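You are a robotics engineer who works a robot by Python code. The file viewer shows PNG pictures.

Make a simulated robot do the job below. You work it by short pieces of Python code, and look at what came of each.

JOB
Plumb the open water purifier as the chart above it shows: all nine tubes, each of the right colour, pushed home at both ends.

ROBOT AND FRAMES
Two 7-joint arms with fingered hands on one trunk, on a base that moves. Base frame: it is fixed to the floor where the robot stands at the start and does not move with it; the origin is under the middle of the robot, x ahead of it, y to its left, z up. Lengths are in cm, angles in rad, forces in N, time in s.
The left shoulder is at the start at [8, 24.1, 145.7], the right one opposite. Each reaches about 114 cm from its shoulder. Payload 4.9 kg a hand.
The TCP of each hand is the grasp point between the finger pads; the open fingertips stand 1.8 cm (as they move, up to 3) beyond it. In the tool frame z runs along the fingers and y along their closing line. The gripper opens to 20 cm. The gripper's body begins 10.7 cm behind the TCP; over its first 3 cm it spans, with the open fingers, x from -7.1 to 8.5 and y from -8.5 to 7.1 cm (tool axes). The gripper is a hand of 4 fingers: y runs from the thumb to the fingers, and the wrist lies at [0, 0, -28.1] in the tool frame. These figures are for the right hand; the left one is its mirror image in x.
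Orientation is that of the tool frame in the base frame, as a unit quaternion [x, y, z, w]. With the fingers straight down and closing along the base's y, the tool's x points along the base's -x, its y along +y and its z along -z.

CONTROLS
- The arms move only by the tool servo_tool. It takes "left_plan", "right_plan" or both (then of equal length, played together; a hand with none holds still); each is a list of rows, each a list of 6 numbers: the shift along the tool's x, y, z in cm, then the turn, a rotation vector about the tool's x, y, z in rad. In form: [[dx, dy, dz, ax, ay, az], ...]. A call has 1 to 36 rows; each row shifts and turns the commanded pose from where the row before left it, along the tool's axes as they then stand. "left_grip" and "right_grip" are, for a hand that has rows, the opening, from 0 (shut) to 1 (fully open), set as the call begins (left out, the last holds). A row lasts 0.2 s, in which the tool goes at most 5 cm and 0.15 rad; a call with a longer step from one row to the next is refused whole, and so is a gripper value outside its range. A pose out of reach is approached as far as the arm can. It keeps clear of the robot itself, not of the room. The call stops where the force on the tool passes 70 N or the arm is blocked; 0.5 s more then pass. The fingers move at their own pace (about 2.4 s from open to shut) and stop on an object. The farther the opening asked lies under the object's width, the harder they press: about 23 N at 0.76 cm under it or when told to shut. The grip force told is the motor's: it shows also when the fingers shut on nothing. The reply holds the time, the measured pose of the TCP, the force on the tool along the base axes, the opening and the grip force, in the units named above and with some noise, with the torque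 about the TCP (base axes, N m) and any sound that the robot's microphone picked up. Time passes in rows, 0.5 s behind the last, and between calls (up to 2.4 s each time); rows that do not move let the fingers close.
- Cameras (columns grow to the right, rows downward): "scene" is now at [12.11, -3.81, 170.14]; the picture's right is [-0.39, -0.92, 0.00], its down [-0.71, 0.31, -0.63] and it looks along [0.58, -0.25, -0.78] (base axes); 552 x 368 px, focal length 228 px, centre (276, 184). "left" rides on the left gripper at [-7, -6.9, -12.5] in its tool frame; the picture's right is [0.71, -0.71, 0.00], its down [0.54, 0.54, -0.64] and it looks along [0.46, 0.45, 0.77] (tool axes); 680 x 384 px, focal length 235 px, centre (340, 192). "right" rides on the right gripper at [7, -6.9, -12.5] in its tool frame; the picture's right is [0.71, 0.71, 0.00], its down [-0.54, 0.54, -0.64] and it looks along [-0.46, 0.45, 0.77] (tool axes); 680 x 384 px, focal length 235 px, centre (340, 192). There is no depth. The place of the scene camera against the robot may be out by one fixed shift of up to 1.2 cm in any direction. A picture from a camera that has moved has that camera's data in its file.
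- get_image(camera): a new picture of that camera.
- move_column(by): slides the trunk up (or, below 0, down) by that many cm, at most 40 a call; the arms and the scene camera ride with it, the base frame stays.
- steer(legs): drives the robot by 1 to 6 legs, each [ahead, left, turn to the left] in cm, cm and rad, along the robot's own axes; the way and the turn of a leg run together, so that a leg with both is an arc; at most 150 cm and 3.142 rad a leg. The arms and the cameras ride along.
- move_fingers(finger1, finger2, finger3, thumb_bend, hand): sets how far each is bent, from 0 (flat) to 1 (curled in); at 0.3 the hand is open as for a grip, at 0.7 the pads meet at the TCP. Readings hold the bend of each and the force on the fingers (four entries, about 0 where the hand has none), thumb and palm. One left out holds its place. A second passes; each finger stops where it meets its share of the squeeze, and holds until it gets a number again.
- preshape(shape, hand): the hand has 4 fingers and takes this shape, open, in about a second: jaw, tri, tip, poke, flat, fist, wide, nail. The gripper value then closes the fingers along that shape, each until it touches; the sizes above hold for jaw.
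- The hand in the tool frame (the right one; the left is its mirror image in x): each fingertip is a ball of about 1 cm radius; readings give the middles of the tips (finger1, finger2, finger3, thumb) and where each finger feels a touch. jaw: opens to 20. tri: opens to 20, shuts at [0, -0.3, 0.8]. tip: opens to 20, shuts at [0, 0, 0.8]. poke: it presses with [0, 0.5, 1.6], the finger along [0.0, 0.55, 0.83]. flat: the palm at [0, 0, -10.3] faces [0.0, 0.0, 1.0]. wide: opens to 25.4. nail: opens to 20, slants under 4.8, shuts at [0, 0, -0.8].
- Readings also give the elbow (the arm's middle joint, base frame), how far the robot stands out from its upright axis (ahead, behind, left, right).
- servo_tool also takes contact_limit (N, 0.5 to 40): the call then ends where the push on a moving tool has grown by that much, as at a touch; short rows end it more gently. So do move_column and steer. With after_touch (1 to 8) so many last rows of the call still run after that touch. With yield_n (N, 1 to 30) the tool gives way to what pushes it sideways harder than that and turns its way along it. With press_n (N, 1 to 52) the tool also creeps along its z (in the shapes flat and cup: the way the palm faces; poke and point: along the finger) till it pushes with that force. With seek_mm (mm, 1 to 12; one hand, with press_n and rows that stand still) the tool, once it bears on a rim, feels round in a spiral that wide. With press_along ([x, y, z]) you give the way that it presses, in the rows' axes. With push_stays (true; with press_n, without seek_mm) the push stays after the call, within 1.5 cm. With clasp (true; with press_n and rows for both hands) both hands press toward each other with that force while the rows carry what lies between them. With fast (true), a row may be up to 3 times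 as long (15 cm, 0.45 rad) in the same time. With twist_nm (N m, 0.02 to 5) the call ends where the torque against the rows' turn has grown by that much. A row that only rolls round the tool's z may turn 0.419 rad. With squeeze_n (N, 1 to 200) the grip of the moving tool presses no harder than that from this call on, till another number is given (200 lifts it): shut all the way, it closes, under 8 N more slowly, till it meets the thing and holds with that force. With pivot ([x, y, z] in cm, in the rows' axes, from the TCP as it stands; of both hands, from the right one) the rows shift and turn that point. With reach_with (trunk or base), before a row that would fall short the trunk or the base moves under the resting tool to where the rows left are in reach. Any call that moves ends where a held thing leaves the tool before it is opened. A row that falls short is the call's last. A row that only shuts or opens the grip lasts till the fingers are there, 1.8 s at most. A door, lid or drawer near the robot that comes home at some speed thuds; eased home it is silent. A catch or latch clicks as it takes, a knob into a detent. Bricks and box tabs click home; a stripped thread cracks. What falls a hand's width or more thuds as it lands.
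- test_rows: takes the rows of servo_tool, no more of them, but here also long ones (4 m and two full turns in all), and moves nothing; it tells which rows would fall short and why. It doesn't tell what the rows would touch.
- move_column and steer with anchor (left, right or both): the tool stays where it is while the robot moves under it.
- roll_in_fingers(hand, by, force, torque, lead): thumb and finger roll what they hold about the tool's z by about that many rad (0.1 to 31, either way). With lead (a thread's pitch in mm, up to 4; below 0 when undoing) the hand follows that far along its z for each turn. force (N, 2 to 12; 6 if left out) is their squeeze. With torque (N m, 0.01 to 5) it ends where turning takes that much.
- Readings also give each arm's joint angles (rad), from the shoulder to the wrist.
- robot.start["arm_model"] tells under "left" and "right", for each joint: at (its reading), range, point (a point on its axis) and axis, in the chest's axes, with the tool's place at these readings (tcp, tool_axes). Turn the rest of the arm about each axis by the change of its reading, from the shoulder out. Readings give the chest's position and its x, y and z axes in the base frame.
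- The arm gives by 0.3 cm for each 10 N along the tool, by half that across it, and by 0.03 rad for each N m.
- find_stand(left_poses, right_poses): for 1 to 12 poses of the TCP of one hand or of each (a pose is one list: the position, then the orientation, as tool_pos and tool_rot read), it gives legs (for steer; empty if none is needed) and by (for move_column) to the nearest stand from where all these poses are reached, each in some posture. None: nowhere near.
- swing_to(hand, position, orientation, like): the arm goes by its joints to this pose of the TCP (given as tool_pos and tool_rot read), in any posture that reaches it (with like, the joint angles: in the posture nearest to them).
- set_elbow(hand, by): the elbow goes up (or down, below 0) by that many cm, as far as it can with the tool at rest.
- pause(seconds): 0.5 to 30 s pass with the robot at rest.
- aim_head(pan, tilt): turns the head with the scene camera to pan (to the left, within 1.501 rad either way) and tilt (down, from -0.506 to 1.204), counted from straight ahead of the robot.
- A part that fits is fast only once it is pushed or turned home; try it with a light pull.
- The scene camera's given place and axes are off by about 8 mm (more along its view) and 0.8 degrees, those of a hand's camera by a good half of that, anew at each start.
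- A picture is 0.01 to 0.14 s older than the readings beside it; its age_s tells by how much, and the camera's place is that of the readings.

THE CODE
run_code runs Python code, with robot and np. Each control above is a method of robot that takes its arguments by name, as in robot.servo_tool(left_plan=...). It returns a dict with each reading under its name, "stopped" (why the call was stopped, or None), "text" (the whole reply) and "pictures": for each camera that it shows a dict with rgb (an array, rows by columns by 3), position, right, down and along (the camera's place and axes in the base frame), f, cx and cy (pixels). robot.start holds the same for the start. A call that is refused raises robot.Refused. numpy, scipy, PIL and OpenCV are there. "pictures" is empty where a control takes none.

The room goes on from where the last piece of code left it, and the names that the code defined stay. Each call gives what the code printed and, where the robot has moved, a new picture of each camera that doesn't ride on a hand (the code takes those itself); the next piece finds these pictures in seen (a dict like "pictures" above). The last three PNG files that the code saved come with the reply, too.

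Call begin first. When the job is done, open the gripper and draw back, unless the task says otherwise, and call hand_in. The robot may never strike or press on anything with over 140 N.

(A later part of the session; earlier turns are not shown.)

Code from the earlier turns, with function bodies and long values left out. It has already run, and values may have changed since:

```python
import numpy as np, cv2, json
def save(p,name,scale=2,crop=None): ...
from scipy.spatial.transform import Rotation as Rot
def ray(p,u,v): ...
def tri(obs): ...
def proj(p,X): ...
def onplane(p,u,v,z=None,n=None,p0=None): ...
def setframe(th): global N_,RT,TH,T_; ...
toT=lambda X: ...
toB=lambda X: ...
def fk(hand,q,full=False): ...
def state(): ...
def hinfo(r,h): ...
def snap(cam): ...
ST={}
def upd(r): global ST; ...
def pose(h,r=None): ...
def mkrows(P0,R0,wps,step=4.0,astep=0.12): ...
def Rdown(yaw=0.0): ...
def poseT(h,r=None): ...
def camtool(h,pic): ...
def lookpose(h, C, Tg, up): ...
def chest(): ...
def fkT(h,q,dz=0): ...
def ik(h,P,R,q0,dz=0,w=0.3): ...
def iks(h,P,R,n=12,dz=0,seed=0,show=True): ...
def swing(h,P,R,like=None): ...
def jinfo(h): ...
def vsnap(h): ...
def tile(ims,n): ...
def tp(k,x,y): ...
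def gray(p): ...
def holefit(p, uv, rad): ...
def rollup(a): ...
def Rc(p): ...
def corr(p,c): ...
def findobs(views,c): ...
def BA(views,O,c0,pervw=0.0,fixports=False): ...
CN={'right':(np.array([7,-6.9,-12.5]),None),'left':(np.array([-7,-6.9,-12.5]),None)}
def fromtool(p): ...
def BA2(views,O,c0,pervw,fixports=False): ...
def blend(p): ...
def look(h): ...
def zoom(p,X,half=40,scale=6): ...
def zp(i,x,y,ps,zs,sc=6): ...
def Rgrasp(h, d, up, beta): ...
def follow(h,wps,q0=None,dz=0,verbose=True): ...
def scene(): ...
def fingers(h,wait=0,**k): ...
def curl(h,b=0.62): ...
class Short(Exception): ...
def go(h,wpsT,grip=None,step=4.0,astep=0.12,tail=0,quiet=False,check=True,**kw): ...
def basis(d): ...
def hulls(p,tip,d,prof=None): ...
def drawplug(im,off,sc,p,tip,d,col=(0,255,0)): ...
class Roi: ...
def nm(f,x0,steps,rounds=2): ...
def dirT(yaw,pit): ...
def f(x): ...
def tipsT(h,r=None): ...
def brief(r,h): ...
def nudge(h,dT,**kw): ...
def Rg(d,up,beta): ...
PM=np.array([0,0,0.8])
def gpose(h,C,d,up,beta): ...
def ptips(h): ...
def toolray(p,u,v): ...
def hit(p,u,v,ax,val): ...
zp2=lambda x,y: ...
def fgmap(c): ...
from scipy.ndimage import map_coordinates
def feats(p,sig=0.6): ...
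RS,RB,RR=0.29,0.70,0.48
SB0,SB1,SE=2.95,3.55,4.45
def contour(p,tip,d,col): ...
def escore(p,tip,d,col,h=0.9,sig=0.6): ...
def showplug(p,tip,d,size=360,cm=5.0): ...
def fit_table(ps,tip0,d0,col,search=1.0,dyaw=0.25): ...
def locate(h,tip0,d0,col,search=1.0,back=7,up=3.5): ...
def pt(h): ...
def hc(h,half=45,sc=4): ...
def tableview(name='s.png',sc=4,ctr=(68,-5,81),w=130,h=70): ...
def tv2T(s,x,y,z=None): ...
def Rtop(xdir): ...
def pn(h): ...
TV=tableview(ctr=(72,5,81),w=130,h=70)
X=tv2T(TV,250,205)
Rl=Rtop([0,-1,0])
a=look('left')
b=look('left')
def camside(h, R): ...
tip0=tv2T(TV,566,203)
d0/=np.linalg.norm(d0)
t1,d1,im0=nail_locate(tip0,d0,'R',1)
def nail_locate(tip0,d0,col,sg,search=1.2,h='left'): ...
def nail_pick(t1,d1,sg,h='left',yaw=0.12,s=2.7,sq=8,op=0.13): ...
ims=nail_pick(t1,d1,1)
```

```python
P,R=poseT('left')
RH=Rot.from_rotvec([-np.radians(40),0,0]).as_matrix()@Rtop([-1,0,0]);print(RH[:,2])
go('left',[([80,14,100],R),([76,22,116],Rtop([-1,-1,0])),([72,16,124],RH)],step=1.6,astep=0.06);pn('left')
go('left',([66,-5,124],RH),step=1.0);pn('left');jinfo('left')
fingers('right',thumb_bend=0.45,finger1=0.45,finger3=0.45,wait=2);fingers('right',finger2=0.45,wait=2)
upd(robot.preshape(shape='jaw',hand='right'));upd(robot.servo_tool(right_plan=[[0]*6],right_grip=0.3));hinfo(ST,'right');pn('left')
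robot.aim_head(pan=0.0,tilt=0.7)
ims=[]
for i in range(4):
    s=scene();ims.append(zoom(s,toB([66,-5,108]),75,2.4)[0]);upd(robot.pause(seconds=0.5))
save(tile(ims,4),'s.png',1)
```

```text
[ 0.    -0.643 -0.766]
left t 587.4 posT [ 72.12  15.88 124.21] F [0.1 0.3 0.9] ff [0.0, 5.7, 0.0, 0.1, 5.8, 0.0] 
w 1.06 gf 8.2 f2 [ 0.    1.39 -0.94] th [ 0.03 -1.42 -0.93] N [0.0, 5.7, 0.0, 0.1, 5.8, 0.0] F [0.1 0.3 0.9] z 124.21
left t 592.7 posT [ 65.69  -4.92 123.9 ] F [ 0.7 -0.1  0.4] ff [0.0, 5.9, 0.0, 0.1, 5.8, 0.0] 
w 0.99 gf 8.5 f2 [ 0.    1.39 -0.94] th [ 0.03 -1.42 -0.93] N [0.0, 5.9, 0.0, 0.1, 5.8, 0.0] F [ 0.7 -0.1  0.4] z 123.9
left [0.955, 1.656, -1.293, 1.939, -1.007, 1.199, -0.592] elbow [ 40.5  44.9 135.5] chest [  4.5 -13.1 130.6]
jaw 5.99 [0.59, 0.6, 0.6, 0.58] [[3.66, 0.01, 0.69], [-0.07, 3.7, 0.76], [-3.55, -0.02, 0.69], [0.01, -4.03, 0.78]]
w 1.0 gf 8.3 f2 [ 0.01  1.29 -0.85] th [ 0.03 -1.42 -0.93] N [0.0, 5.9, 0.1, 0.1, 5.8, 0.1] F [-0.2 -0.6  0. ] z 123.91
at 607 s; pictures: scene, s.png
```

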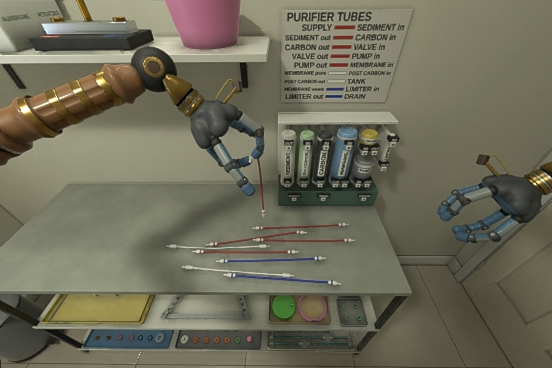

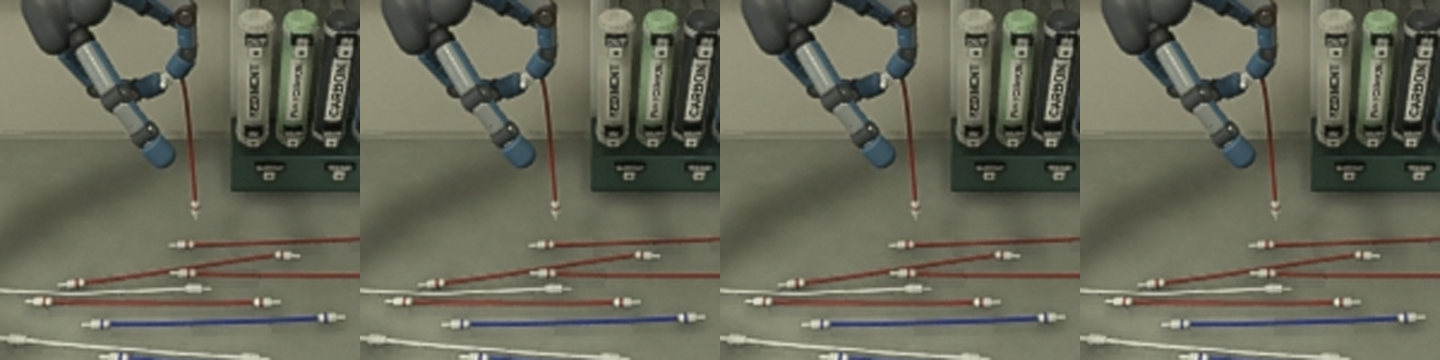

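```python
def RX(h,d,u,beta):
    d=np.array(d,float);d/=np.linalg.norm(d);u=np.array(u,float);u-=d*(u@d);u/=np.linalg.norm(u)
    z=np.cos(beta)*d-np.sin(beta)*u;w=np.sin(beta)*d+np.cos(beta)*u;e=np.cross(z,w)
    x=(w+e)/2**.5 if h=='right' else (e-w)/2**.5
    return np.stack([x,np.cross(z,x),z],1)
def xpose(h,C,d,u,beta):
    R=RX(h,d,u,beta);return np.array(C,float)-R@PM,R
DN=np.array([0,0,-1.]);B30=np.radians(30)
G0=np.array([68,-7,90.])
w1=xpose('right',G0+[-5,-9,7],DN,[-0.5,-1,0],B30);w2=xpose('right',G0+[5,-9,7],DN,[0.5,-1,0],B30)
jinfo('right')
follow('right',[(np.array([60,-45,104.]),RX('right',DN,[-1,-1,0],B30)),w1,w2])
```

```text
right [1.532, 1.278, -1.321, 1.723, -1.084, 1.71, -1.316] elbow [ 17.8 -80.2 118.4] chest [  4.5 -13.2 130.6]
[ 60. -45. 104.] [ 1.51  1.67 -1.69  2.31 -1.58  0.89  2.37] 0.01 [ 19. -81. 135.]
[ 63. -16.  98.] [ 0.89  1.29 -1.63  2.21 -1.94  1.18  2.58] 0.01 [ 42. -68. 118.]
[ 73. -16.  98.] [ 0.6   1.33 -1.48  1.5  -1.34  1.43  1.18] 0.01 [ 50. -58. 120.]
at 607 s; pictures: none, as the robot has not moved
```

```python
Rw=RX('right',DN,[0,-1,0],B30)
q,e=ik('right',np.array([60,-50,104.]),Rw,[1.4,1.5,-1.6,2.2,-1.5,1.0,1.7]);print(q,e)
swing('right',[60,-50,104.],Rw,q)
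w1=xpose('right',G0+[-4,-9,7],DN,[-0.4,-1,0],B30);w2=xpose('right',G0+[4,-9,7],DN,[0.4,-1,0],B30)
go('right',w1);a=look('right');jinfo('right')
go('right',w2);b=look('right');jinfo('right')
save(np.hstack([a['rgb'][:300,160:520],b['rgb'][:300,160:520]]),'r.png',1.8)
```

```text
[ 1.439  1.496 -1.567  1.949 -1.176  1.352  1.253] 0.0038531921981881036
right t 612.1 posT [ 59.99 -49.97 103.98] F [-0.6 -0.1 -0.4] ff [0.1, 0.0, 0.0, 0.0, 0.1, 0.0] 
[1.454, 1.517, -1.583, 1.97, -1.164, 1.325, 1.251] [ 21.659 -80.83  128.35 ]
right t 615.2 posT [ 63.74 -16.29  97.46] F [ 0.4 -0.1  0.1] ff [0.0, 0.0, 0.1, 0.0, 0.0, 0.1] 
right [0.869, 1.485, -1.731, 2.176, -1.82, 0.969, 2.517] elbow [ 44.2 -68.2 126.2] chest [  4.6 -12.9 130.6]
right t 617.8 posT [ 72.18 -16.39  97.84] F [-0.1  0.2  0.3] ff [0.0, 0.1, 0.0, 0.0, 0.0, 0.1] 
right [0.66, 1.442, -1.616, 1.607, -1.25, 1.257, 1.276] elbow [ 49.7 -61.  124.9] chest [  4.6 -12.9 130.8]
at 618 s; pictures: scene, r.png
```

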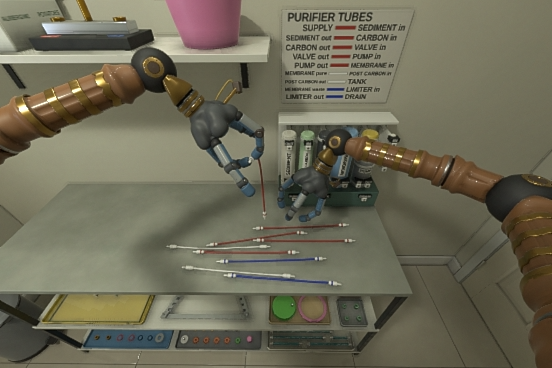

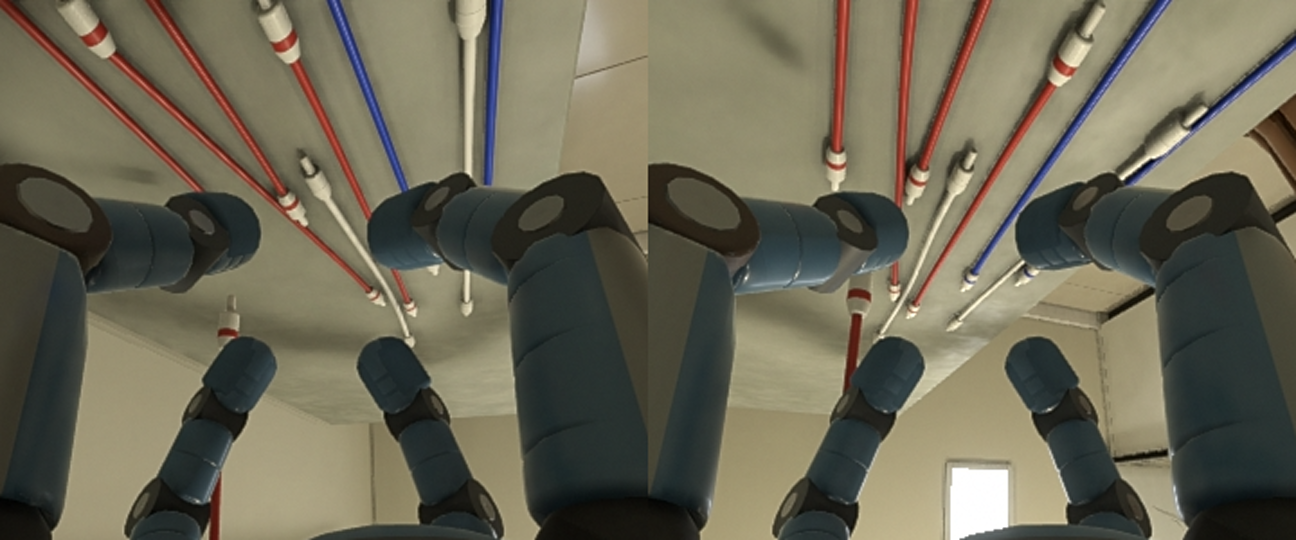

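```python
X,e=tri([(a,160+229/1.8,333/1.8),(b,160+(860-648)/1.8,297/1.8)]);print(toT(X),e)
def fit3d(ps,tip0,d0,col,search=0.0,prior=None,tilt=0.0):
    e1,e2=basis(d0);c0=tip0-2.2*d0
    def un(x):
        dd=d0+x[3]*e1+x[4]*e2;dd=dd/np.linalg.norm(dd);return x[:3]+2.2*dd,dd
    def f(x,h=0.9,sig=0.6):
        t,dd=un(x);v=-np.mean([escore(p,toB(t),toB(dd),col,h,sig) for p in ps])
        return v+(prior(t,dd) if prior else 0)
    cand=[np.r_[c0,0,0]]
    if search:
        g=np.arange(-search,search+0.01,0.25)
        cand=sorted((np.r_[c0+[i,j,k],0,0] for i in g for j in g for k in g),key=lambda x:f(x,2.0,1.3))[:3]
    if tilt: cand=[np.r_[c[:3],i,j] for c in cand for i,j in((0,0),(tilt,0),(-tilt,0),(0,tilt),(0,-tilt))]
    res=[nm(f,nm(lambda x:f(x,1.8,1.2),c,[.15,.15,.15,.08,.08],1)[0],[.08,.08,.08,.04,.04],2) for c in cand]
    x,v=min(res,key=lambda r:r[1]);t,dd=un(x)
    return t,dd,-v,[showplug(p,t,dd) for p in ps]
t3,d3,sc,ims=fit3d([a,b],toT(X)+3.25*DN,DN,'R');print(t3,d3,sc)
s=scene();c=look('left')
save(np.hstack(ims+[showplug(s,t3,d3,cm=12),cv2.resize(c['rgb'][40:340,190:490],(360,360))]),'r.png',1)
print(poseT('left')[0])
```

```text
[74.838 -5.785 92.442] [0.06, 0.06]
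[74.644 -5.937 89.296] [-0.069 -0.001 -0.998] 0.24005445285264432
[ 65.765  -4.672 123.92 ]
at 619 s; pictures: scene, r.png
```

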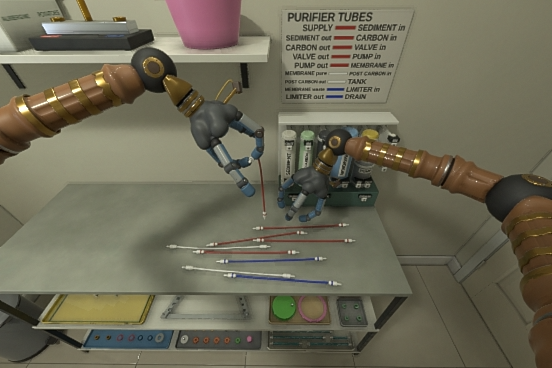

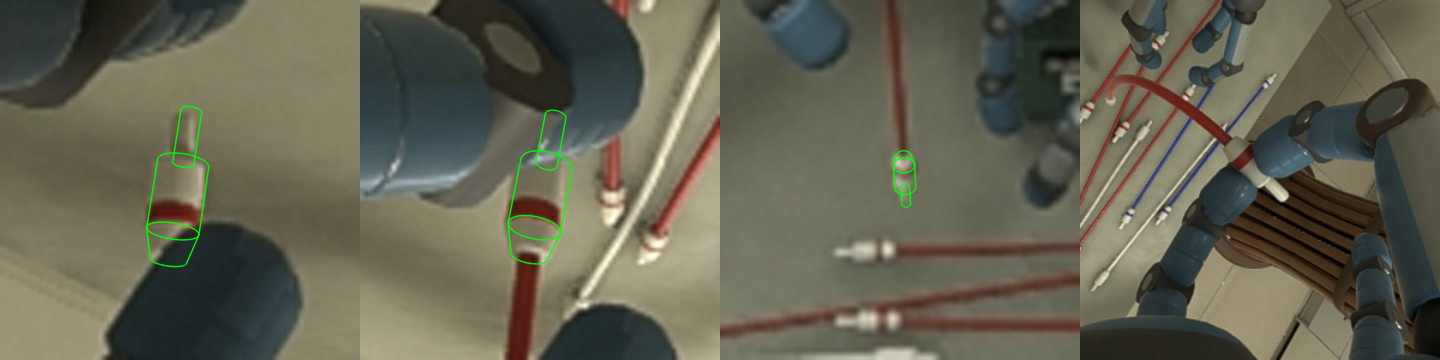

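```python
UR=np.array([0,-1.,0]);G=np.array([74.75,-5.85,89.25+3.0])
go('right',[xpose('right',G+[0,-8,4],DN,UR,B30)],quiet=True)
go('right',[xpose('right',G+[0,-0.5,4],DN,UR,B30)],step=1,quiet=True);upd(robot.pause(seconds=1))
c=look('right')
t4,d4,sc,ims=fit3d([a,b,c],t3,DN,'R');print(t4,d4,sc)
t5,d5,sc,ims2=fit3d([c],t4,d4,'R');print(t5,d5,sc)
save(np.hstack(ims+ims2),'r.png',1)
```

```text
[74.774 -5.78  89.303] [-0.028  0.06  -0.998] 0.1339794492128253
[75.374 -5.778 89.833] [-0.193  0.295 -0.936] 0.18362766756264254
at 625 s; pictures: scene, r.png
```

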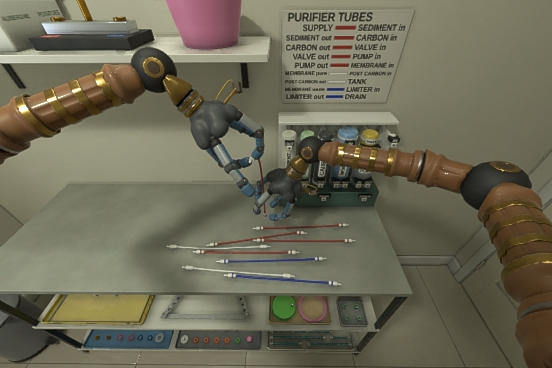

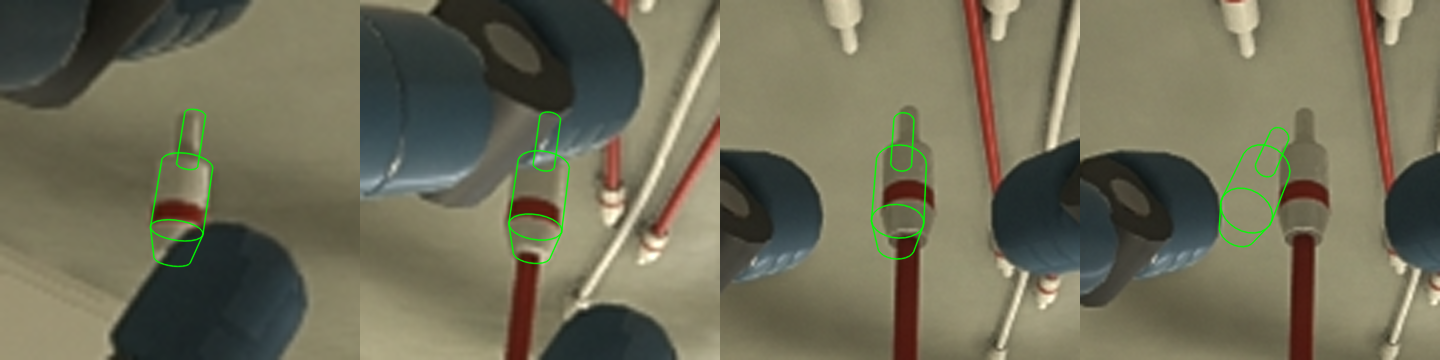

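```python
def contour(p,tip,d,col):
    O=p['position'];n=np.cross(d,tip-2*d-O);n/=np.linalg.norm(n);v=np.cross(d,n)
    if v@(O-tip)<0:v=-v
    X=[];Nn=[];K=[];Wt=[];Gp=[]
    def add(x,nr,k,w):
        Gp.extend([len(X)]*len(x));X.append(x);Nn.append(np.tile(nr,(len(x),1)));K.extend([k]*len(x));Wt.extend([w]*len(x))
    def side(s,r,k,w):
        for sg in(1,-1): add(tip-np.outer(s,d)+np.outer(r*np.ones_like(s),sg*n),sg*n,k,w)
    def arc(s,r,ph,nrm,k,w): add(tip-s*d+r*(np.outer(np.cos(ph),v)+np.outer(np.sin(ph),n)),nrm,k,w)
    front=(O-tip)@d>0
    side(np.linspace(0.2,1.2,8),RS,0,1)
    side(np.linspace(1.75,2.8,7),RB,0,1)
    side(np.linspace(3.7,4.3,4),np.linspace(0.68,0.52,4),0,0.8)
    arc(0,RS*0.8,np.linspace(-0.8,0.8,5)+(np.pi if front else 0),d,0,1.5)
    for sg in(1,-1): arc(1.6,RB,sg*np.array([0.9,1.1,1.3])+(np.pi if front else 0),d,0,0.8)
    if col!='W':
        ph=np.linspace(-1.1,1.1,7)
        arc(SB0,RB,ph,d,1,0.9);arc(SB1,RB,ph,-d,1,0.9)
        side(np.linspace(3.05,3.45,3),RB,1,1.2)
    else:
        side(np.linspace(3.0,3.5,3),RB,0,1)
    return np.vstack(X),np.vstack(Nn),np.array(K),np.array(Wt),np.array(Gp)
def escore(p,tip,d,col,h=0.9,sig=0.6):
    ft=feats(p,sig);X,Nn,K,Wt,Gp=contour(p,tip,d,col)
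    uv=proj(p,X);g=proj(p,X+0.05*Nn)-uv;g/=np.linalg.norm(g,axis=1,keepdims=True)+1e-9
    a=(uv-h*g)[:,::-1].T;b=(uv+h*g)[:,::-1].T
    S=lambda im,c:map_coordinates(im,c,order=1,mode='nearest')
    e=np.tanh((S(ft['W'],a)-S(ft['W'],b))/0.25)
    fa=S(ft['F'],a);w=Wt*(1-np.maximum(fa,0.7*S(ft['F'],b)))
    ca=np.maximum(S(ft['R'],a),S(ft['B'],a));cb=np.maximum(S(ft['R'],b),S(ft['B'],b))
    w0=w*(K==0)*np.clip(1.6-3*ca,0,1)*np.clip(1.6-2*cb,0.3,1)
    tot=np.abs(np.bincount(Gp,e*w0)).sum()
    if col!='W': tot+=(np.tanh((S(ft[col],a)-S(ft[col],b))/0.35)*Wt*(1-fa)*(K==1)).sum()
    return float(tot/Wt.sum())
t4,d4,sc,ims=fit3d([a,b,c],t3,DN,'R');print(t4,d4,sc)
t5,d5,sc,ims2=fit3d([c],t4,d4,'R');print(t5,d5,sc)
save(np.hstack(ims+ims2),'r.png',1)
```

```text
[74.668 -6.355 89.54 ] [ 0.029  0.03  -0.999] 0.38096887583820266
[74.659 -5.31  88.481] [ 0.009 -0.033 -0.999] 0.597356169198387
at 625 s; pictures: r.png
```

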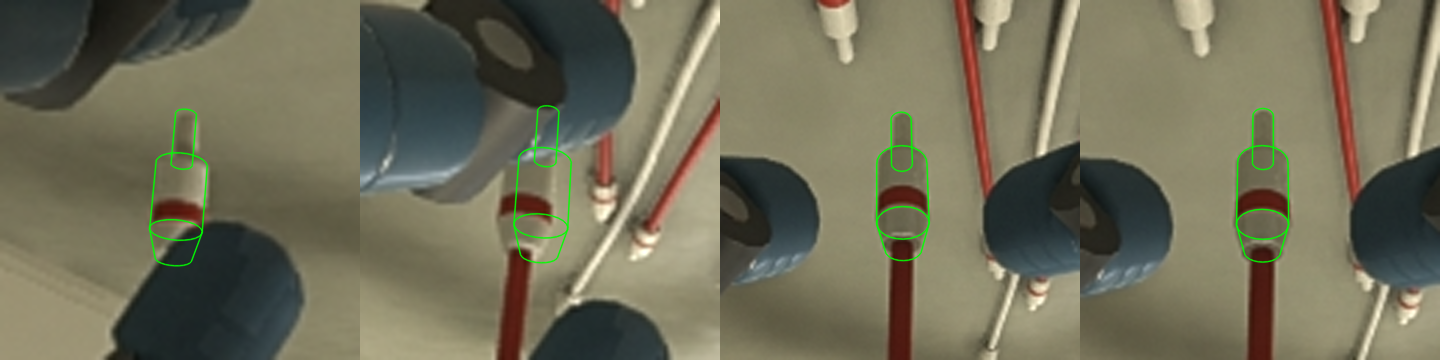

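```python
def fit_hang(p,tip0,col,zfix,search=0.75):
    pr=lambda t,dd:2*((t-2.2*dd)[2]-(zfix+2.2))**2+3*(1+dd[2])
    return fit3d([p],tip0,DN,col,search=search,prior=pr)
t5,d5,sc,ims=fit_hang(c,np.array([74.66,-6.1,89.3]),'R',89.3,0);print(t5,d5,sc)
G=t5-2.9*d5
go('right',[xpose('right',G,DN,UR,B30)],step=0.8,quiet=True,grip=0.2);upd(robot.pause(seconds=1.5))
c2=look('right');t6,d6,sc,ims2=fit_hang(c2,t5,'R',89.3,0.25);print(t6,d6,sc,tipsT('right').mean(0));hinfo(ST,'right')
save(np.hstack(ims+ims2),'r.png',1)
```

```text
[74.627 -6.099 89.283] [ 0.009  0.027 -1.   ] 0.5707331129501888
[74.605 -6.24  89.262] [ 0.007  0.04  -0.999] 0.7274661749084427 [74.728 -6.197 92.262]
jaw 3.92 [0.62, 0.62, 0.62, 0.62] [[2.97, 0.01, 0.77], [-0.01, 2.85, 0.76], [-2.93, 0.02, 0.82], [0.03, -2.89, 0.71]]
at 628 s; pictures: scene, r.png
```

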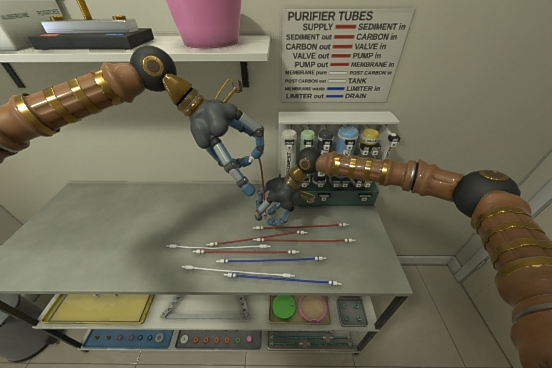

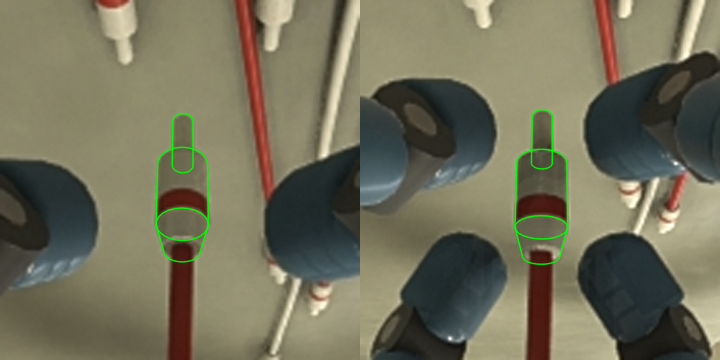

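```python
def p4(h):
    t=np.array(ST[h+'_fingertips']);print('w',ST[h+'_grip_width'],'gf',ST[h+'_finger_force'],t.round(2).tolist(),'N',ST[h+'_finger forces'],'F',toT(ST[h+'_wrist_force']).round(1))
def grip(h,g,n=1,**kw): return upd(robot.servo_tool(**{h+'_plan':[[0]*6]*n,h+'_grip':g},**kw))
go('right',[xpose('right',t6-2.85*d6,DN,UR,B30)],step=0.5,quiet=True)
grip('right',0.125,squeeze_n=8);p4('right');ims=[hc('right')]
grip('right',0,n=3,squeeze_n=8);p4('right');ims.append(hc('right'))
upd(robot.pause(seconds=2));p4('right');ims.append(hc('right'));print(ST.get('right_touch'))
upd(robot.pause(seconds=4));p4('right');ims.append(hc('right'))
save(tile(ims,4),'r.png',1);pn('left')
```

```text
w 2.54 gf 0.0 [[2.19, -0.05, 0.8], [0.04, 2.14, 0.71], [-2.02, 0.0, 0.75], [-0.03, -2.17, 0.8]] N [0.0, 0.1, 0.0, 0.1, 0.0, 0.1] F [ 0.3 -0.8 -0.2]
w 1.02 gf 8.2 [[1.58, 0.05, 0.67], [0.02, 1.44, 0.71], [-1.48, 0.0, 0.84], [0.0, -1.48, 0.81]] N [5.7, 7.3, 6.6, 0.0, 7.0, 0.0] F [-0.5 -0.8  0.8]
w 1.01 gf 8.3 [[1.58, 0.05, 0.67], [0.02, 1.44, 0.71], [-1.48, 0.0, 0.84], [0.0, -1.48, 0.81]] N [5.8, 7.5, 6.6, 0.1, 6.8, 0.0] F [ 0.1 -0.4  0.4]
[[0.74, 0.1, 0.86], [-0.14, 0.81, 0.68], [-0.75, 0.08, 0.61], [0.07, -0.7, 0.92]]
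w 1.07 gf 8.1 [[1.51, 0.03, 0.78], [0.02, 1.44, 0.71], [-1.48, 0.0, 0.84], [0.0, -1.48, 0.81]] N [5.9, 8.0, 6.3, 0.0, 6.8, 0.0] F [ 0.1  0.4 -0.1]
w 0.85 gf 8.6 f2 [ 0.09  1.52 -0.83] th [-0.03 -1.45 -0.75] N [0.0, 6.7, 0.0, 0.0, 6.6, 0.1] F [-0.  -0.2 -1.2] z 123.94
at 638 s; pictures: scene, r.png
```

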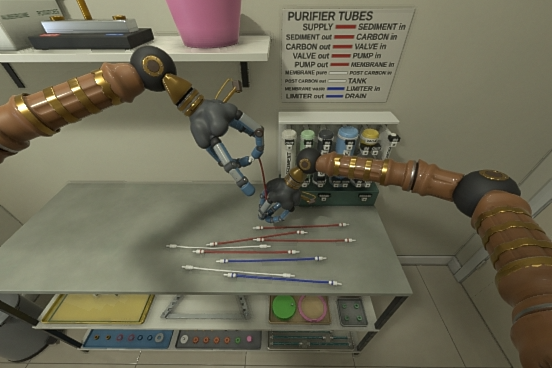

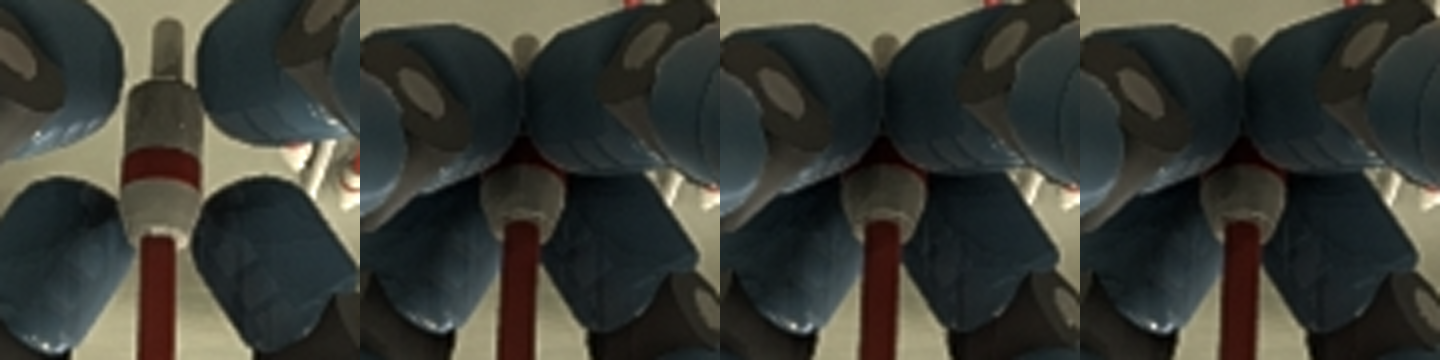

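```python
def interp(P0,R0,P1,R1,n):
    rv=Rot.from_matrix(R0.T@R1).as_rotvec();return [(P0+(P1-P0)*i/n,R0@Rot.from_rotvec(rv*i/n).as_matrix()) for i in range(1,n+1)]
def go2(wl,wr,step=2.5,astep=0.09,quiet=True,**kw):
    cur={h:pose(h) for h in('left','right')};rows={'left':[],'right':[]}
    for a_,b_ in zip(wl,wr):
        tg={h:(cur[h] if w is None else (toB(w[0]),RT@w[1])) for h,w in(('left',a_),('right',b_))}
        n=max(1,*[int(np.ceil(max(np.linalg.norm(tg[h][0]-cur[h][0])/step,Rot.from_matrix(cur[h][1].T@tg[h][1]).magnitude()/astep))) for h in tg])
        for h in tg:
            rows[h]+=mkrows(*cur[h],interp(*cur[h],*tg[h],n),step=99,astep=9);cur[h]=tg[h]
    for i in range(0,len(rows['left']),36):
        r=upd(robot.servo_tool(left_plan=rows['left'][i:i+36],right_plan=rows['right'][i:i+36],**kw))
        bad=r['stopped'] or 'out of reach' in r['text']
        if bad:
            brief(r,'left');brief(r,'right');jinfo('left');jinfo('right');raise Short(str(r['stopped']))
    if not quiet: brief(r,'left');brief(r,'right')
    return r
FW=np.array([1.,0,0])
Bm=xpose('right',[72,-10,104],[1,0,-1],[0,-1,0],B30);Bh=xpose('right',[74,-8,124],FW,[0,-1,0.5],B30)
wl=[([68,10,112],RH),([68,10,104],RH),([67,-1,97],RH)];wr=[None,Bm,Bh]
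follow('right',[Bm,Bh]);follow('left',wl)
go2(wl,wr,quiet=False);p4('right');pn('left');jinfo('left');jinfo('right')
s=scene();save(zoom(s,toB([68,-5,112]),90,4)[0],'s.png',1)
```

```text
[ 72. -10. 104.] [ 0.81  1.23 -1.61  2.24 -2.51  1.08  2.1 ] 0.01 [ 44. -64. 116.]
[ 73.  -8. 124.] [ 0.7   1.4  -1.46  2.37 -2.84  1.25  1.64] 0.83 [ 49. -62. 123.]
[ 68.  10. 112.] [ 1.15  1.48 -1.43  1.85 -1.08  1.29 -0.92] 0.0 [ 34.  51. 127.]
[ 68.  10. 104.] [ 1.16  1.4  -1.53  1.84 -1.17  1.23 -0.98] 0.0 [ 33.  50. 123.]
[67. -1. 97.] [ 1.03  1.31 -1.63  1.91 -1.36  1.08 -0.81] 0.0 [ 38.  46. 118.]
left t 644.7 posT [67.08 -1.   97.08] F [-0.4 -0.7  0.3] ff [0.0, 6.2, 0.0, 0.0, 6.2, 0.0] 
   > right hand out of reach, approached as far as the arm can: row 28 (row 28: joint 5 at its end (1 is at the shoulder); short by 1.4 cm and 0.07 rad)
right t 644.7 posT [ 73.14  -8.72 122.64] F [ 0.1  0.2 -0.6] ff [5.8, 7.1, 6.3, 0.0, 6.9, 0.0] 
   > right hand out of reach, approached as far as the arm can: row 28 (row 28: joint 5 at its end (1 is at the shoulder); short by 1.4 cm and 0.07 rad)
left [1.035, 1.328, -1.649, 1.922, -1.351, 1.056, -0.805] elbow [ 37.4  46.1 119.6] chest [  4.6 -12.9 130.6]
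right [0.7, 1.419, -1.503, 2.382, -2.864, 1.264, 1.754] elbow [ 48.4 -62.2 124.4] chest [  4.6 -12.9 130.6]
Traceback (most recent call last):
  File "code67", line 22, in <module>
    go2(wl,wr,quiet=False);p4('right');pn('left');jinfo('left');jinfo('right')
    ~~~^^^^^^^^^^^^^^^^^^^
  File "code67", line 15, in go2
    brief(r,'left');brief(r,'right');jinfo('left');jinfo('right');raise Short(str(r['stopped']))
                                                                  ^^^^^^^^^^^^^^^^^^^^^^^^^^^^^^
Short: None
at 645 s; pictures: scene
```

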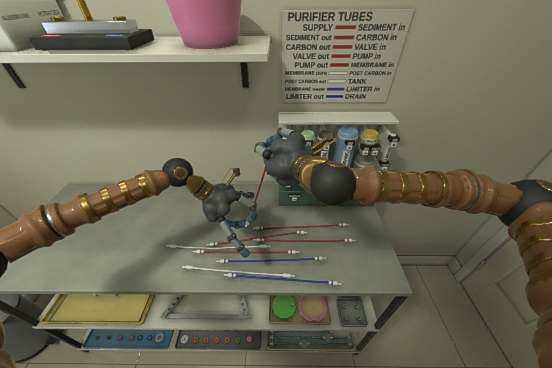

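```python
p4('right')
r=go('left',([69,-5,96],RH),step=1.5,quiet=True)
grip('left',0.2);pn('left')
go('left',([64,22,102],RH),step=2.5,quiet=True)
s=scene();ims=[zoom(s,toB([70,-5,108]),75,2.4)[0]]
upd(robot.preshape(shape='jaw',hand='left'));grip('left',0.3)
def flipq(q):
    q=np.array(q,float).copy();w=lambda a:(a+np.pi)%(2*np.pi)-np.pi
    q[4]=w(q[4]+np.pi);q[5]=-q[5];q[6]=w(q[6]+np.pi);return q
UL=np.array([0,1.,0])
Pl,Rl=xpose('left',[64,24,104],DN,UL,B30)
q,e=ik('left',Pl,Rl,[1.4,1.5,-1.6,2.0,1.9,-1.3,-1.7]);print(q,e)
swing('left',Pl,Rl,q)
s=scene();ims.append(zoom(s,toB([70,-5,108]),75,2.4)[0])
save(np.hstack(ims),'s.png',1);p4('right')
```

```text
w 1.0 gf 7.9 [[1.51, 0.03, 0.78], [0.02, 1.44, 0.71], [-1.42, 0.03, 0.86], [0.0, -1.48, 0.81]] N [5.8, 7.1, 6.3, 0.0, 6.9, 0.0] F [ 0.1  0.2 -0.6]
w 4.01 gf 0.1 f2 [-0.05  2.94 -0.84] th [ 0.   -2.83 -0.77] N [0.1, 0.0, 0.0, 0.0, 0.0, 0.0] F [ 0.  -0.1  0. ] z 95.94
[ 1.344  1.484 -1.531  1.84   1.961 -1.39  -1.896] 0.002257745282004151
left t 664.4 posT [ 64.07  24.4  104.76] F [-0.3 -0.4 -0.1] ff [0.0, 0.0, 0.1, 0.1, 0.1, 0.0] 
[1.358, 1.431, -1.48, 1.855, 1.923, -1.443, -1.876] [ 25.191  53.732 124.59 ]
w 0.99 gf 8.3 [[1.58, 0.06, 0.9], [0.02, 1.44, 0.71], [-1.42, 0.03, 0.86], [-0.01, -1.25, 0.81]] N [5.9, 7.0, 6.3, 0.0, 6.8, 0.1] F [-0.5  0.5 -0.1]
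at 664 s; pictures: scene, s.png
```

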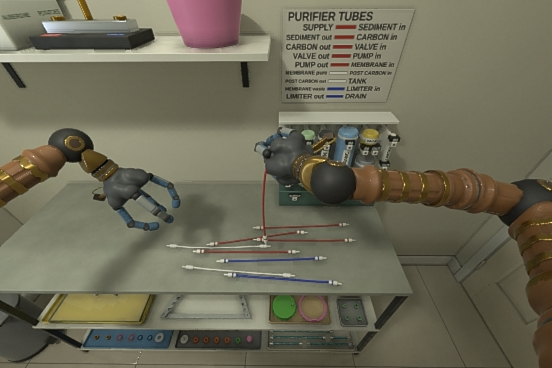

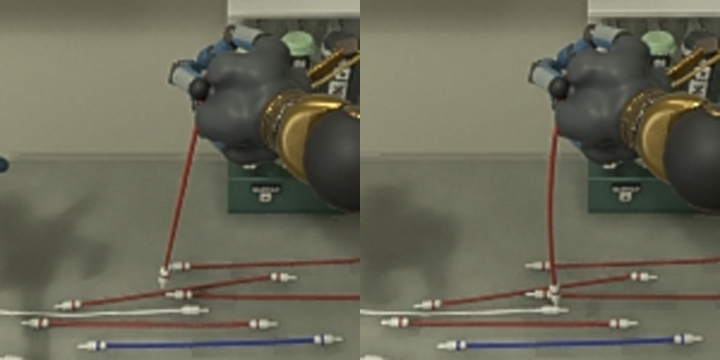

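```python
q=np.array([1.15,1.55,-1.55,2.05,-2.3,0.22,1.2])
P_,R_,pts=fkT('right',q);print(P_,R_[:,2])
go('right',(P_,R_),step=1.5,astep=0.06);jinfo('right')
q=np.array(ST['right_joint angles']);qf=flipq(q);print(qf)
P_,R_=poseT('right')
swing('right',P_,R_,qf);p4('right')
```

```text
[ 83.179 -26.786 126.944] [ 0.72   0.68  -0.138]
right t 667.9 posT [ 83.04 -26.69 127.21] F [ 0.4  0.3 -0.2] ff [6.0, 7.1, 6.2, 0.0, 6.8, 0.0] 
right [1.154, 1.569, -1.555, 2.065, -2.344, 0.215, 1.255] elbow [ 34.  -76.1 130.7] chest [  4.5 -12.9 130.7]
[ 1.154  1.569 -1.555  2.065  0.798 -0.215 -1.887]
right t 674.1 posT [ 83.08 -26.73 127.19] F [-0.  -0.7 -0.8] ff [5.9, 7.2, 6.3, 0.0, 7.0, 0.1] 
[1.155, 1.597, -1.566, 2.068, 0.75, -0.202, -1.815] [ 34.204 -76.227 131.91 ]
w 0.99 gf 7.8 [[1.46, 0.04, 0.67], [0.02, 1.44, 0.71], [-1.42, 0.03, 0.86], [-0.01, -1.25, 0.81]] N [5.9, 7.2, 6.3, 0.0, 7.0, 0.1] F [-0.  -0.7 -0.8]
at 674 s; pictures: scene
```

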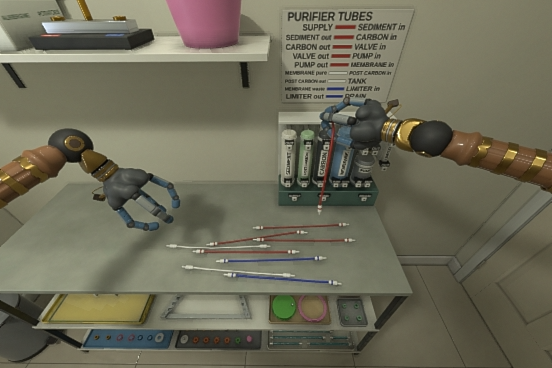

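```python
Bh=xpose('right',[76,-10,124],FW,[0,-1,1],B30)
q,e=follow('right',[Bh])
go('right',Bh,step=1.2,astep=0.05);jinfo('right');upd(robot.pause(seconds=4))
G0=np.array([68,-8,92.])
w1=xpose('left',G0+[-3,12,6],DN,[-0.3,1,0],B30);w2=xpose('left',G0+[5,12,6],DN,[0.4,1,0],B30)
go('left',w1,quiet=True);a=look('left')
go('left',w2,quiet=True);b=look('left');jinfo('left')
save(np.hstack([a['rgb'][:300,160:520],b['rgb'][:300,160:520]]),'l.png',1.8)
```

```text
[ 75. -10. 124.] [ 0.69  1.62 -1.5   2.31  0.47 -1.27 -1.64] 0.01 [ 49. -62. 133.]
right t 680.6 posT [ 75.35 -10.2  124.35] F [-0.4  0.1  0. ] ff [6.0, 7.2, 6.3, 0.1, 7.1, 0.1] 
right [0.682, 1.642, -1.506, 2.32, 0.468, -1.271, -1.609] elbow [ 49.3 -62.  134. ] chest [  4.4 -12.8 130.5]
left [0.845, 1.372, -1.518, 1.567, 1.866, -1.45, -2.039] elbow [ 44.   41.3 122.1] chest [  4.8 -12.9 130.8]
at 690 s; pictures: scene, l.png
```

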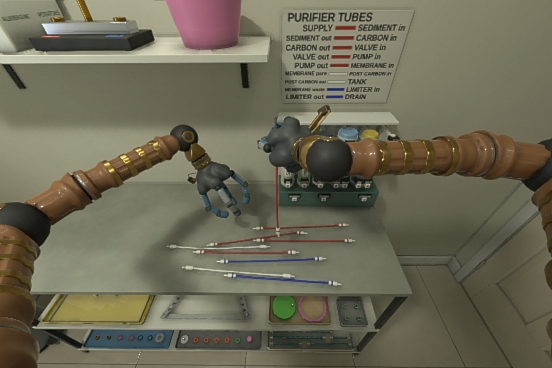

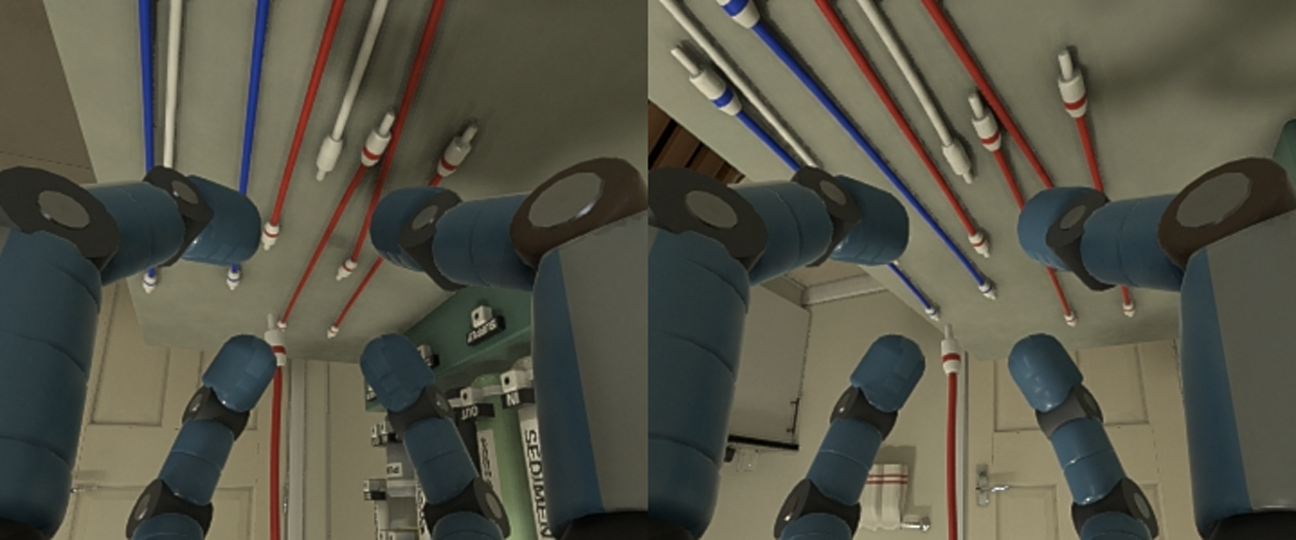

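```python
X,e=tri([(a,160+279/1.8,350/1.8),(b,160+303/1.8,356/1.8)]);print(toT(X),e)
G0=toT(X)
go('left',xpose('left',G0+[0,7,4],DN,UL,B30),quiet=True)
ser=[];ims=[]
for i in range(8):
    p=look('left');ser.append(p);ims.append(zoom(p,X,30,3)[0])
save(np.hstack(ims),'l.png',1)
t3,d3,sc,_=fit_hang(ser[-1],G0+3.25*DN,'R',G0[2]-3.25);print(t3,d3,sc)
for p in ser: print(fit_hang(p,t3,'R',G0[2]-3.25,0.25)[:3])
```

```text
[ 66.175 -10.518  94.698] [0.0, 0.0]
[ 65.539 -11.579  91.447] [-0.067 -0.065 -0.996] 0.38104142602323293
(array([ 65.57 , -11.578,  91.448]), array([-0.073, -0.064, -0.995]), np.float64(0.3694687694859619))
(array([ 65.556, -11.579,  91.45 ]), array([-0.072, -0.068, -0.995]), np.float64(0.37166184927394497))
(array([ 65.554, -11.588,  91.446]), array([-0.069, -0.068, -0.995]), np.float64(0.3921771489959465))
(array([ 65.551, -11.573,  91.447]), array([-0.07 , -0.067, -0.995]), np.float64(0.38634614915776894))
(array([ 65.54 , -11.563,  91.447]), array([-0.073, -0.063, -0.995]), np.float64(0.37838915035654364))
(array([ 65.546, -11.58 ,  91.448]), array([-0.067, -0.067, -0.995]), np.float64(0.37561656857882714))
(array([ 65.537, -11.571,  91.446]), array([-0.07 , -0.063, -0.996]), np.float64(0.3783070656516923))
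(array([ 65.539, -11.579,  91.447]), array([-0.067, -0.065, -0.996]), np.float64(0.38104280459257617))
at 695 s; pictures: scene, l.png
```

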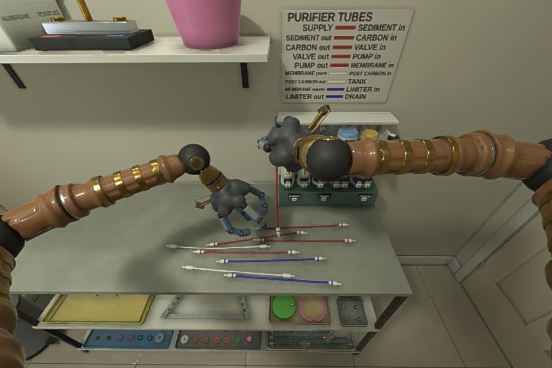

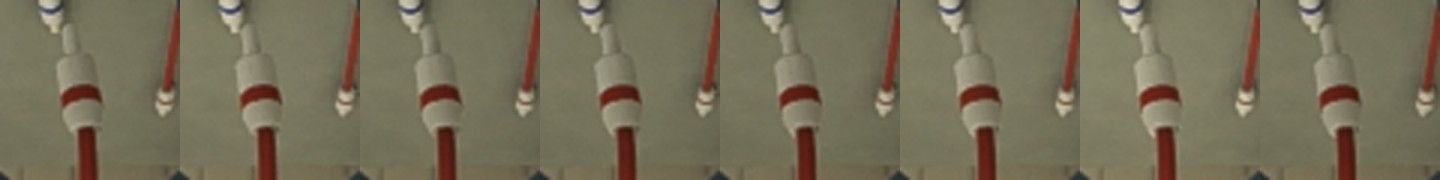

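```python
def uside(h,yaw=0): return np.array([np.sin(yaw),np.cos(yaw)*(1 if h=='left' else -1),0])
def hang_views(h,G0,yaws=(-0.4,0.45),dist=7,up=4):
    ps=[]
    for y in yaws:
        u=uside(h,y);go(h,xpose(h,G0+u*dist+[0,0,up],DN,u,B30),quiet=True,step=2.5,astep=0.08);upd(robot.pause(seconds=1.5));ps.append(look(h))
    return ps
ps=hang_views('left',t3-3*d3)
t4,d4,sc,ims=fit3d(ps,t3,d3,'R',search=0.75);print(t4,d4,sc)
def hang_approach(h,t,d,col,s=2.85):
    u=uside(h);G=t-s*d
    go(h,[xpose(h,G+u*7+[0,0,4],DN,u,B30)],quiet=True,step=2.5,astep=0.08)
    go(h,[xpose(h,G+[0,0,3.5],d,u,B30)],quiet=True,step=1.2)
    go(h,[xpose(h,G,d,u,B30)],quiet=True,step=0.8,grip=0.2);upd(robot.pause(seconds=1.0))
    p=look(h);zc=(t-2.2*d)[2]
    pr=lambda t_,dd:2*((t_-2.2*dd)[2]-zc)**2+3*(1-dd@d)
    t2,d2,sc,ims=fit3d([p],t,d,col,search=0.5,prior=pr)
    print('refit',t2.round(2),d2.round(3),round(sc,2),'grip centre off',(t2-s*d2-tipsT(h).mean(0)).round(2))
    return t2,d2,ims[0]
t5,d5,im=hang_approach('left',t4,d4,'R')
save(np.hstack(ims+[im]),'l.png',1)
```

```text
[ 65.199 -11.552  91.581] [-0.134 -0.096 -0.986] 0.4396302446669866
refit [ 65.35 -11.72  91.55] [-0.122 -0.109 -0.987] 0.52 grip centre off [ 0.18 -0.09 -0.04]
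at 710 s; pictures: scene, l.png
```

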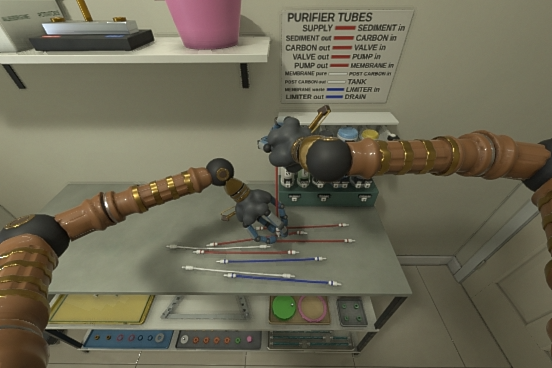

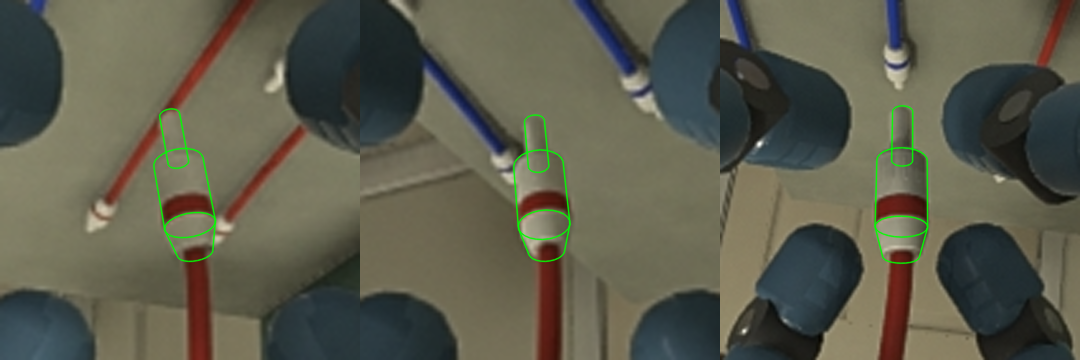

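```python
def hang_close(h,t,d,s=3.0,sq=8):
    go(h,[xpose(h,t-s*d,d,uside(h),B30)],step=0.5,quiet=True)
    grip(h,0.125,squeeze_n=sq);ims=[hc(h)]
    grip(h,0,n=3,squeeze_n=sq);upd(robot.pause(seconds=1));p4(h);ims.append(hc(h))
    return ims
ims=hang_close('left',t5,d5)
wl=[xpose('left',[68,-2,99],[1,0,-1],[0,1,0.3],B30),xpose('left',[72,0,106],FW,[0,1,1],B30)]
wr=[xpose('right',[75,-14,118],FW,[0,-1,1],B30),xpose('right',[72,-18,106],FW,[0,-1,1],B30)]
follow('left',wl);follow('right',wr)
go2(wl,wr,quiet=False);p4('left');p4('right');jinfo('left');jinfo('right')
a=look('left');b=look('right')
save(np.hstack(ims+[zoom(scene(),toB([68,-9,104]),60,3)[0]]),'s.png',1)
save(np.hstack([a['rgb'],b['rgb']]),'r.png',1)
```

```text
w 1.11 gf 8.1 [[-1.49, 0.09, 0.86], [-0.05, 1.44, 0.81], [1.53, 0.04, 0.73], [-0.08, -1.43, 0.76]] N [6.2, 7.2, 6.3, 0.1, 7.3, 0.1] F [ 0.  -0.4  0.2]
[ 68.  -2. 100.] [ 1.16  1.24 -1.73  2.31  0.85 -0.95 -1.51] 0.01 [ 32.  48. 116.]
[ 71.   0. 106.] [ 1.17  1.27 -1.87  2.42  0.06 -0.97 -1.82] 0.01 [ 32.  49. 116.]
[ 74. -14. 118.] [ 0.79  1.49 -1.6   2.37  0.32 -1.23 -1.67] 0.01 [ 46. -66. 127.]
[ 71. -18. 106.] [ 0.95  1.28 -1.86  2.4   0.   -1.15 -1.7 ] 0.01 [ 40. -69. 117.]
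left t 720.0 posT [ 71.08   0.36 106.42] F [ 0.1  0.1 -0.2] ff [6.4, 6.3, 5.6, 0.1, 6.9, 0.0] 
right t 720.0 posT [ 71.39 -18.36 106.34] F [0.  0.2 0. ] ff [5.9, 7.1, 6.2, 0.1, 6.8, 0.0] 
w 1.08 gf 7.8 [[-1.49, 0.09, 0.86], [-0.05, 1.44, 0.81], [1.52, 0.0, 0.87], [-0.08, -1.43, 0.76]] N [6.4, 6.3, 5.6, 0.1, 6.9, 0.0] F [ 0.1  0.1 -0.2]
w 0.99 gf 8.6 [[1.46, 0.04, 0.67], [0.02, 1.44, 0.71], [-1.42, 0.03, 0.86], [-0.01, -1.25, 0.81]] N [5.9, 7.1, 6.2, 0.1, 6.8, 0.0] F [0.  0.2 0. ]
left [1.154, 1.363, -1.913, 2.447, -0.003, -0.976, -1.684] elbow [ 33.   49.5 119.9] chest [  4.6 -12.9 130.6]
right [0.918, 1.372, -1.897, 2.417, -0.014, -1.169, -1.59] elbow [ 41.7 -69.3 120.8] chest [  4.6 -12.9 130.6]
at 721 s; pictures: scene, s.png, r.png
```

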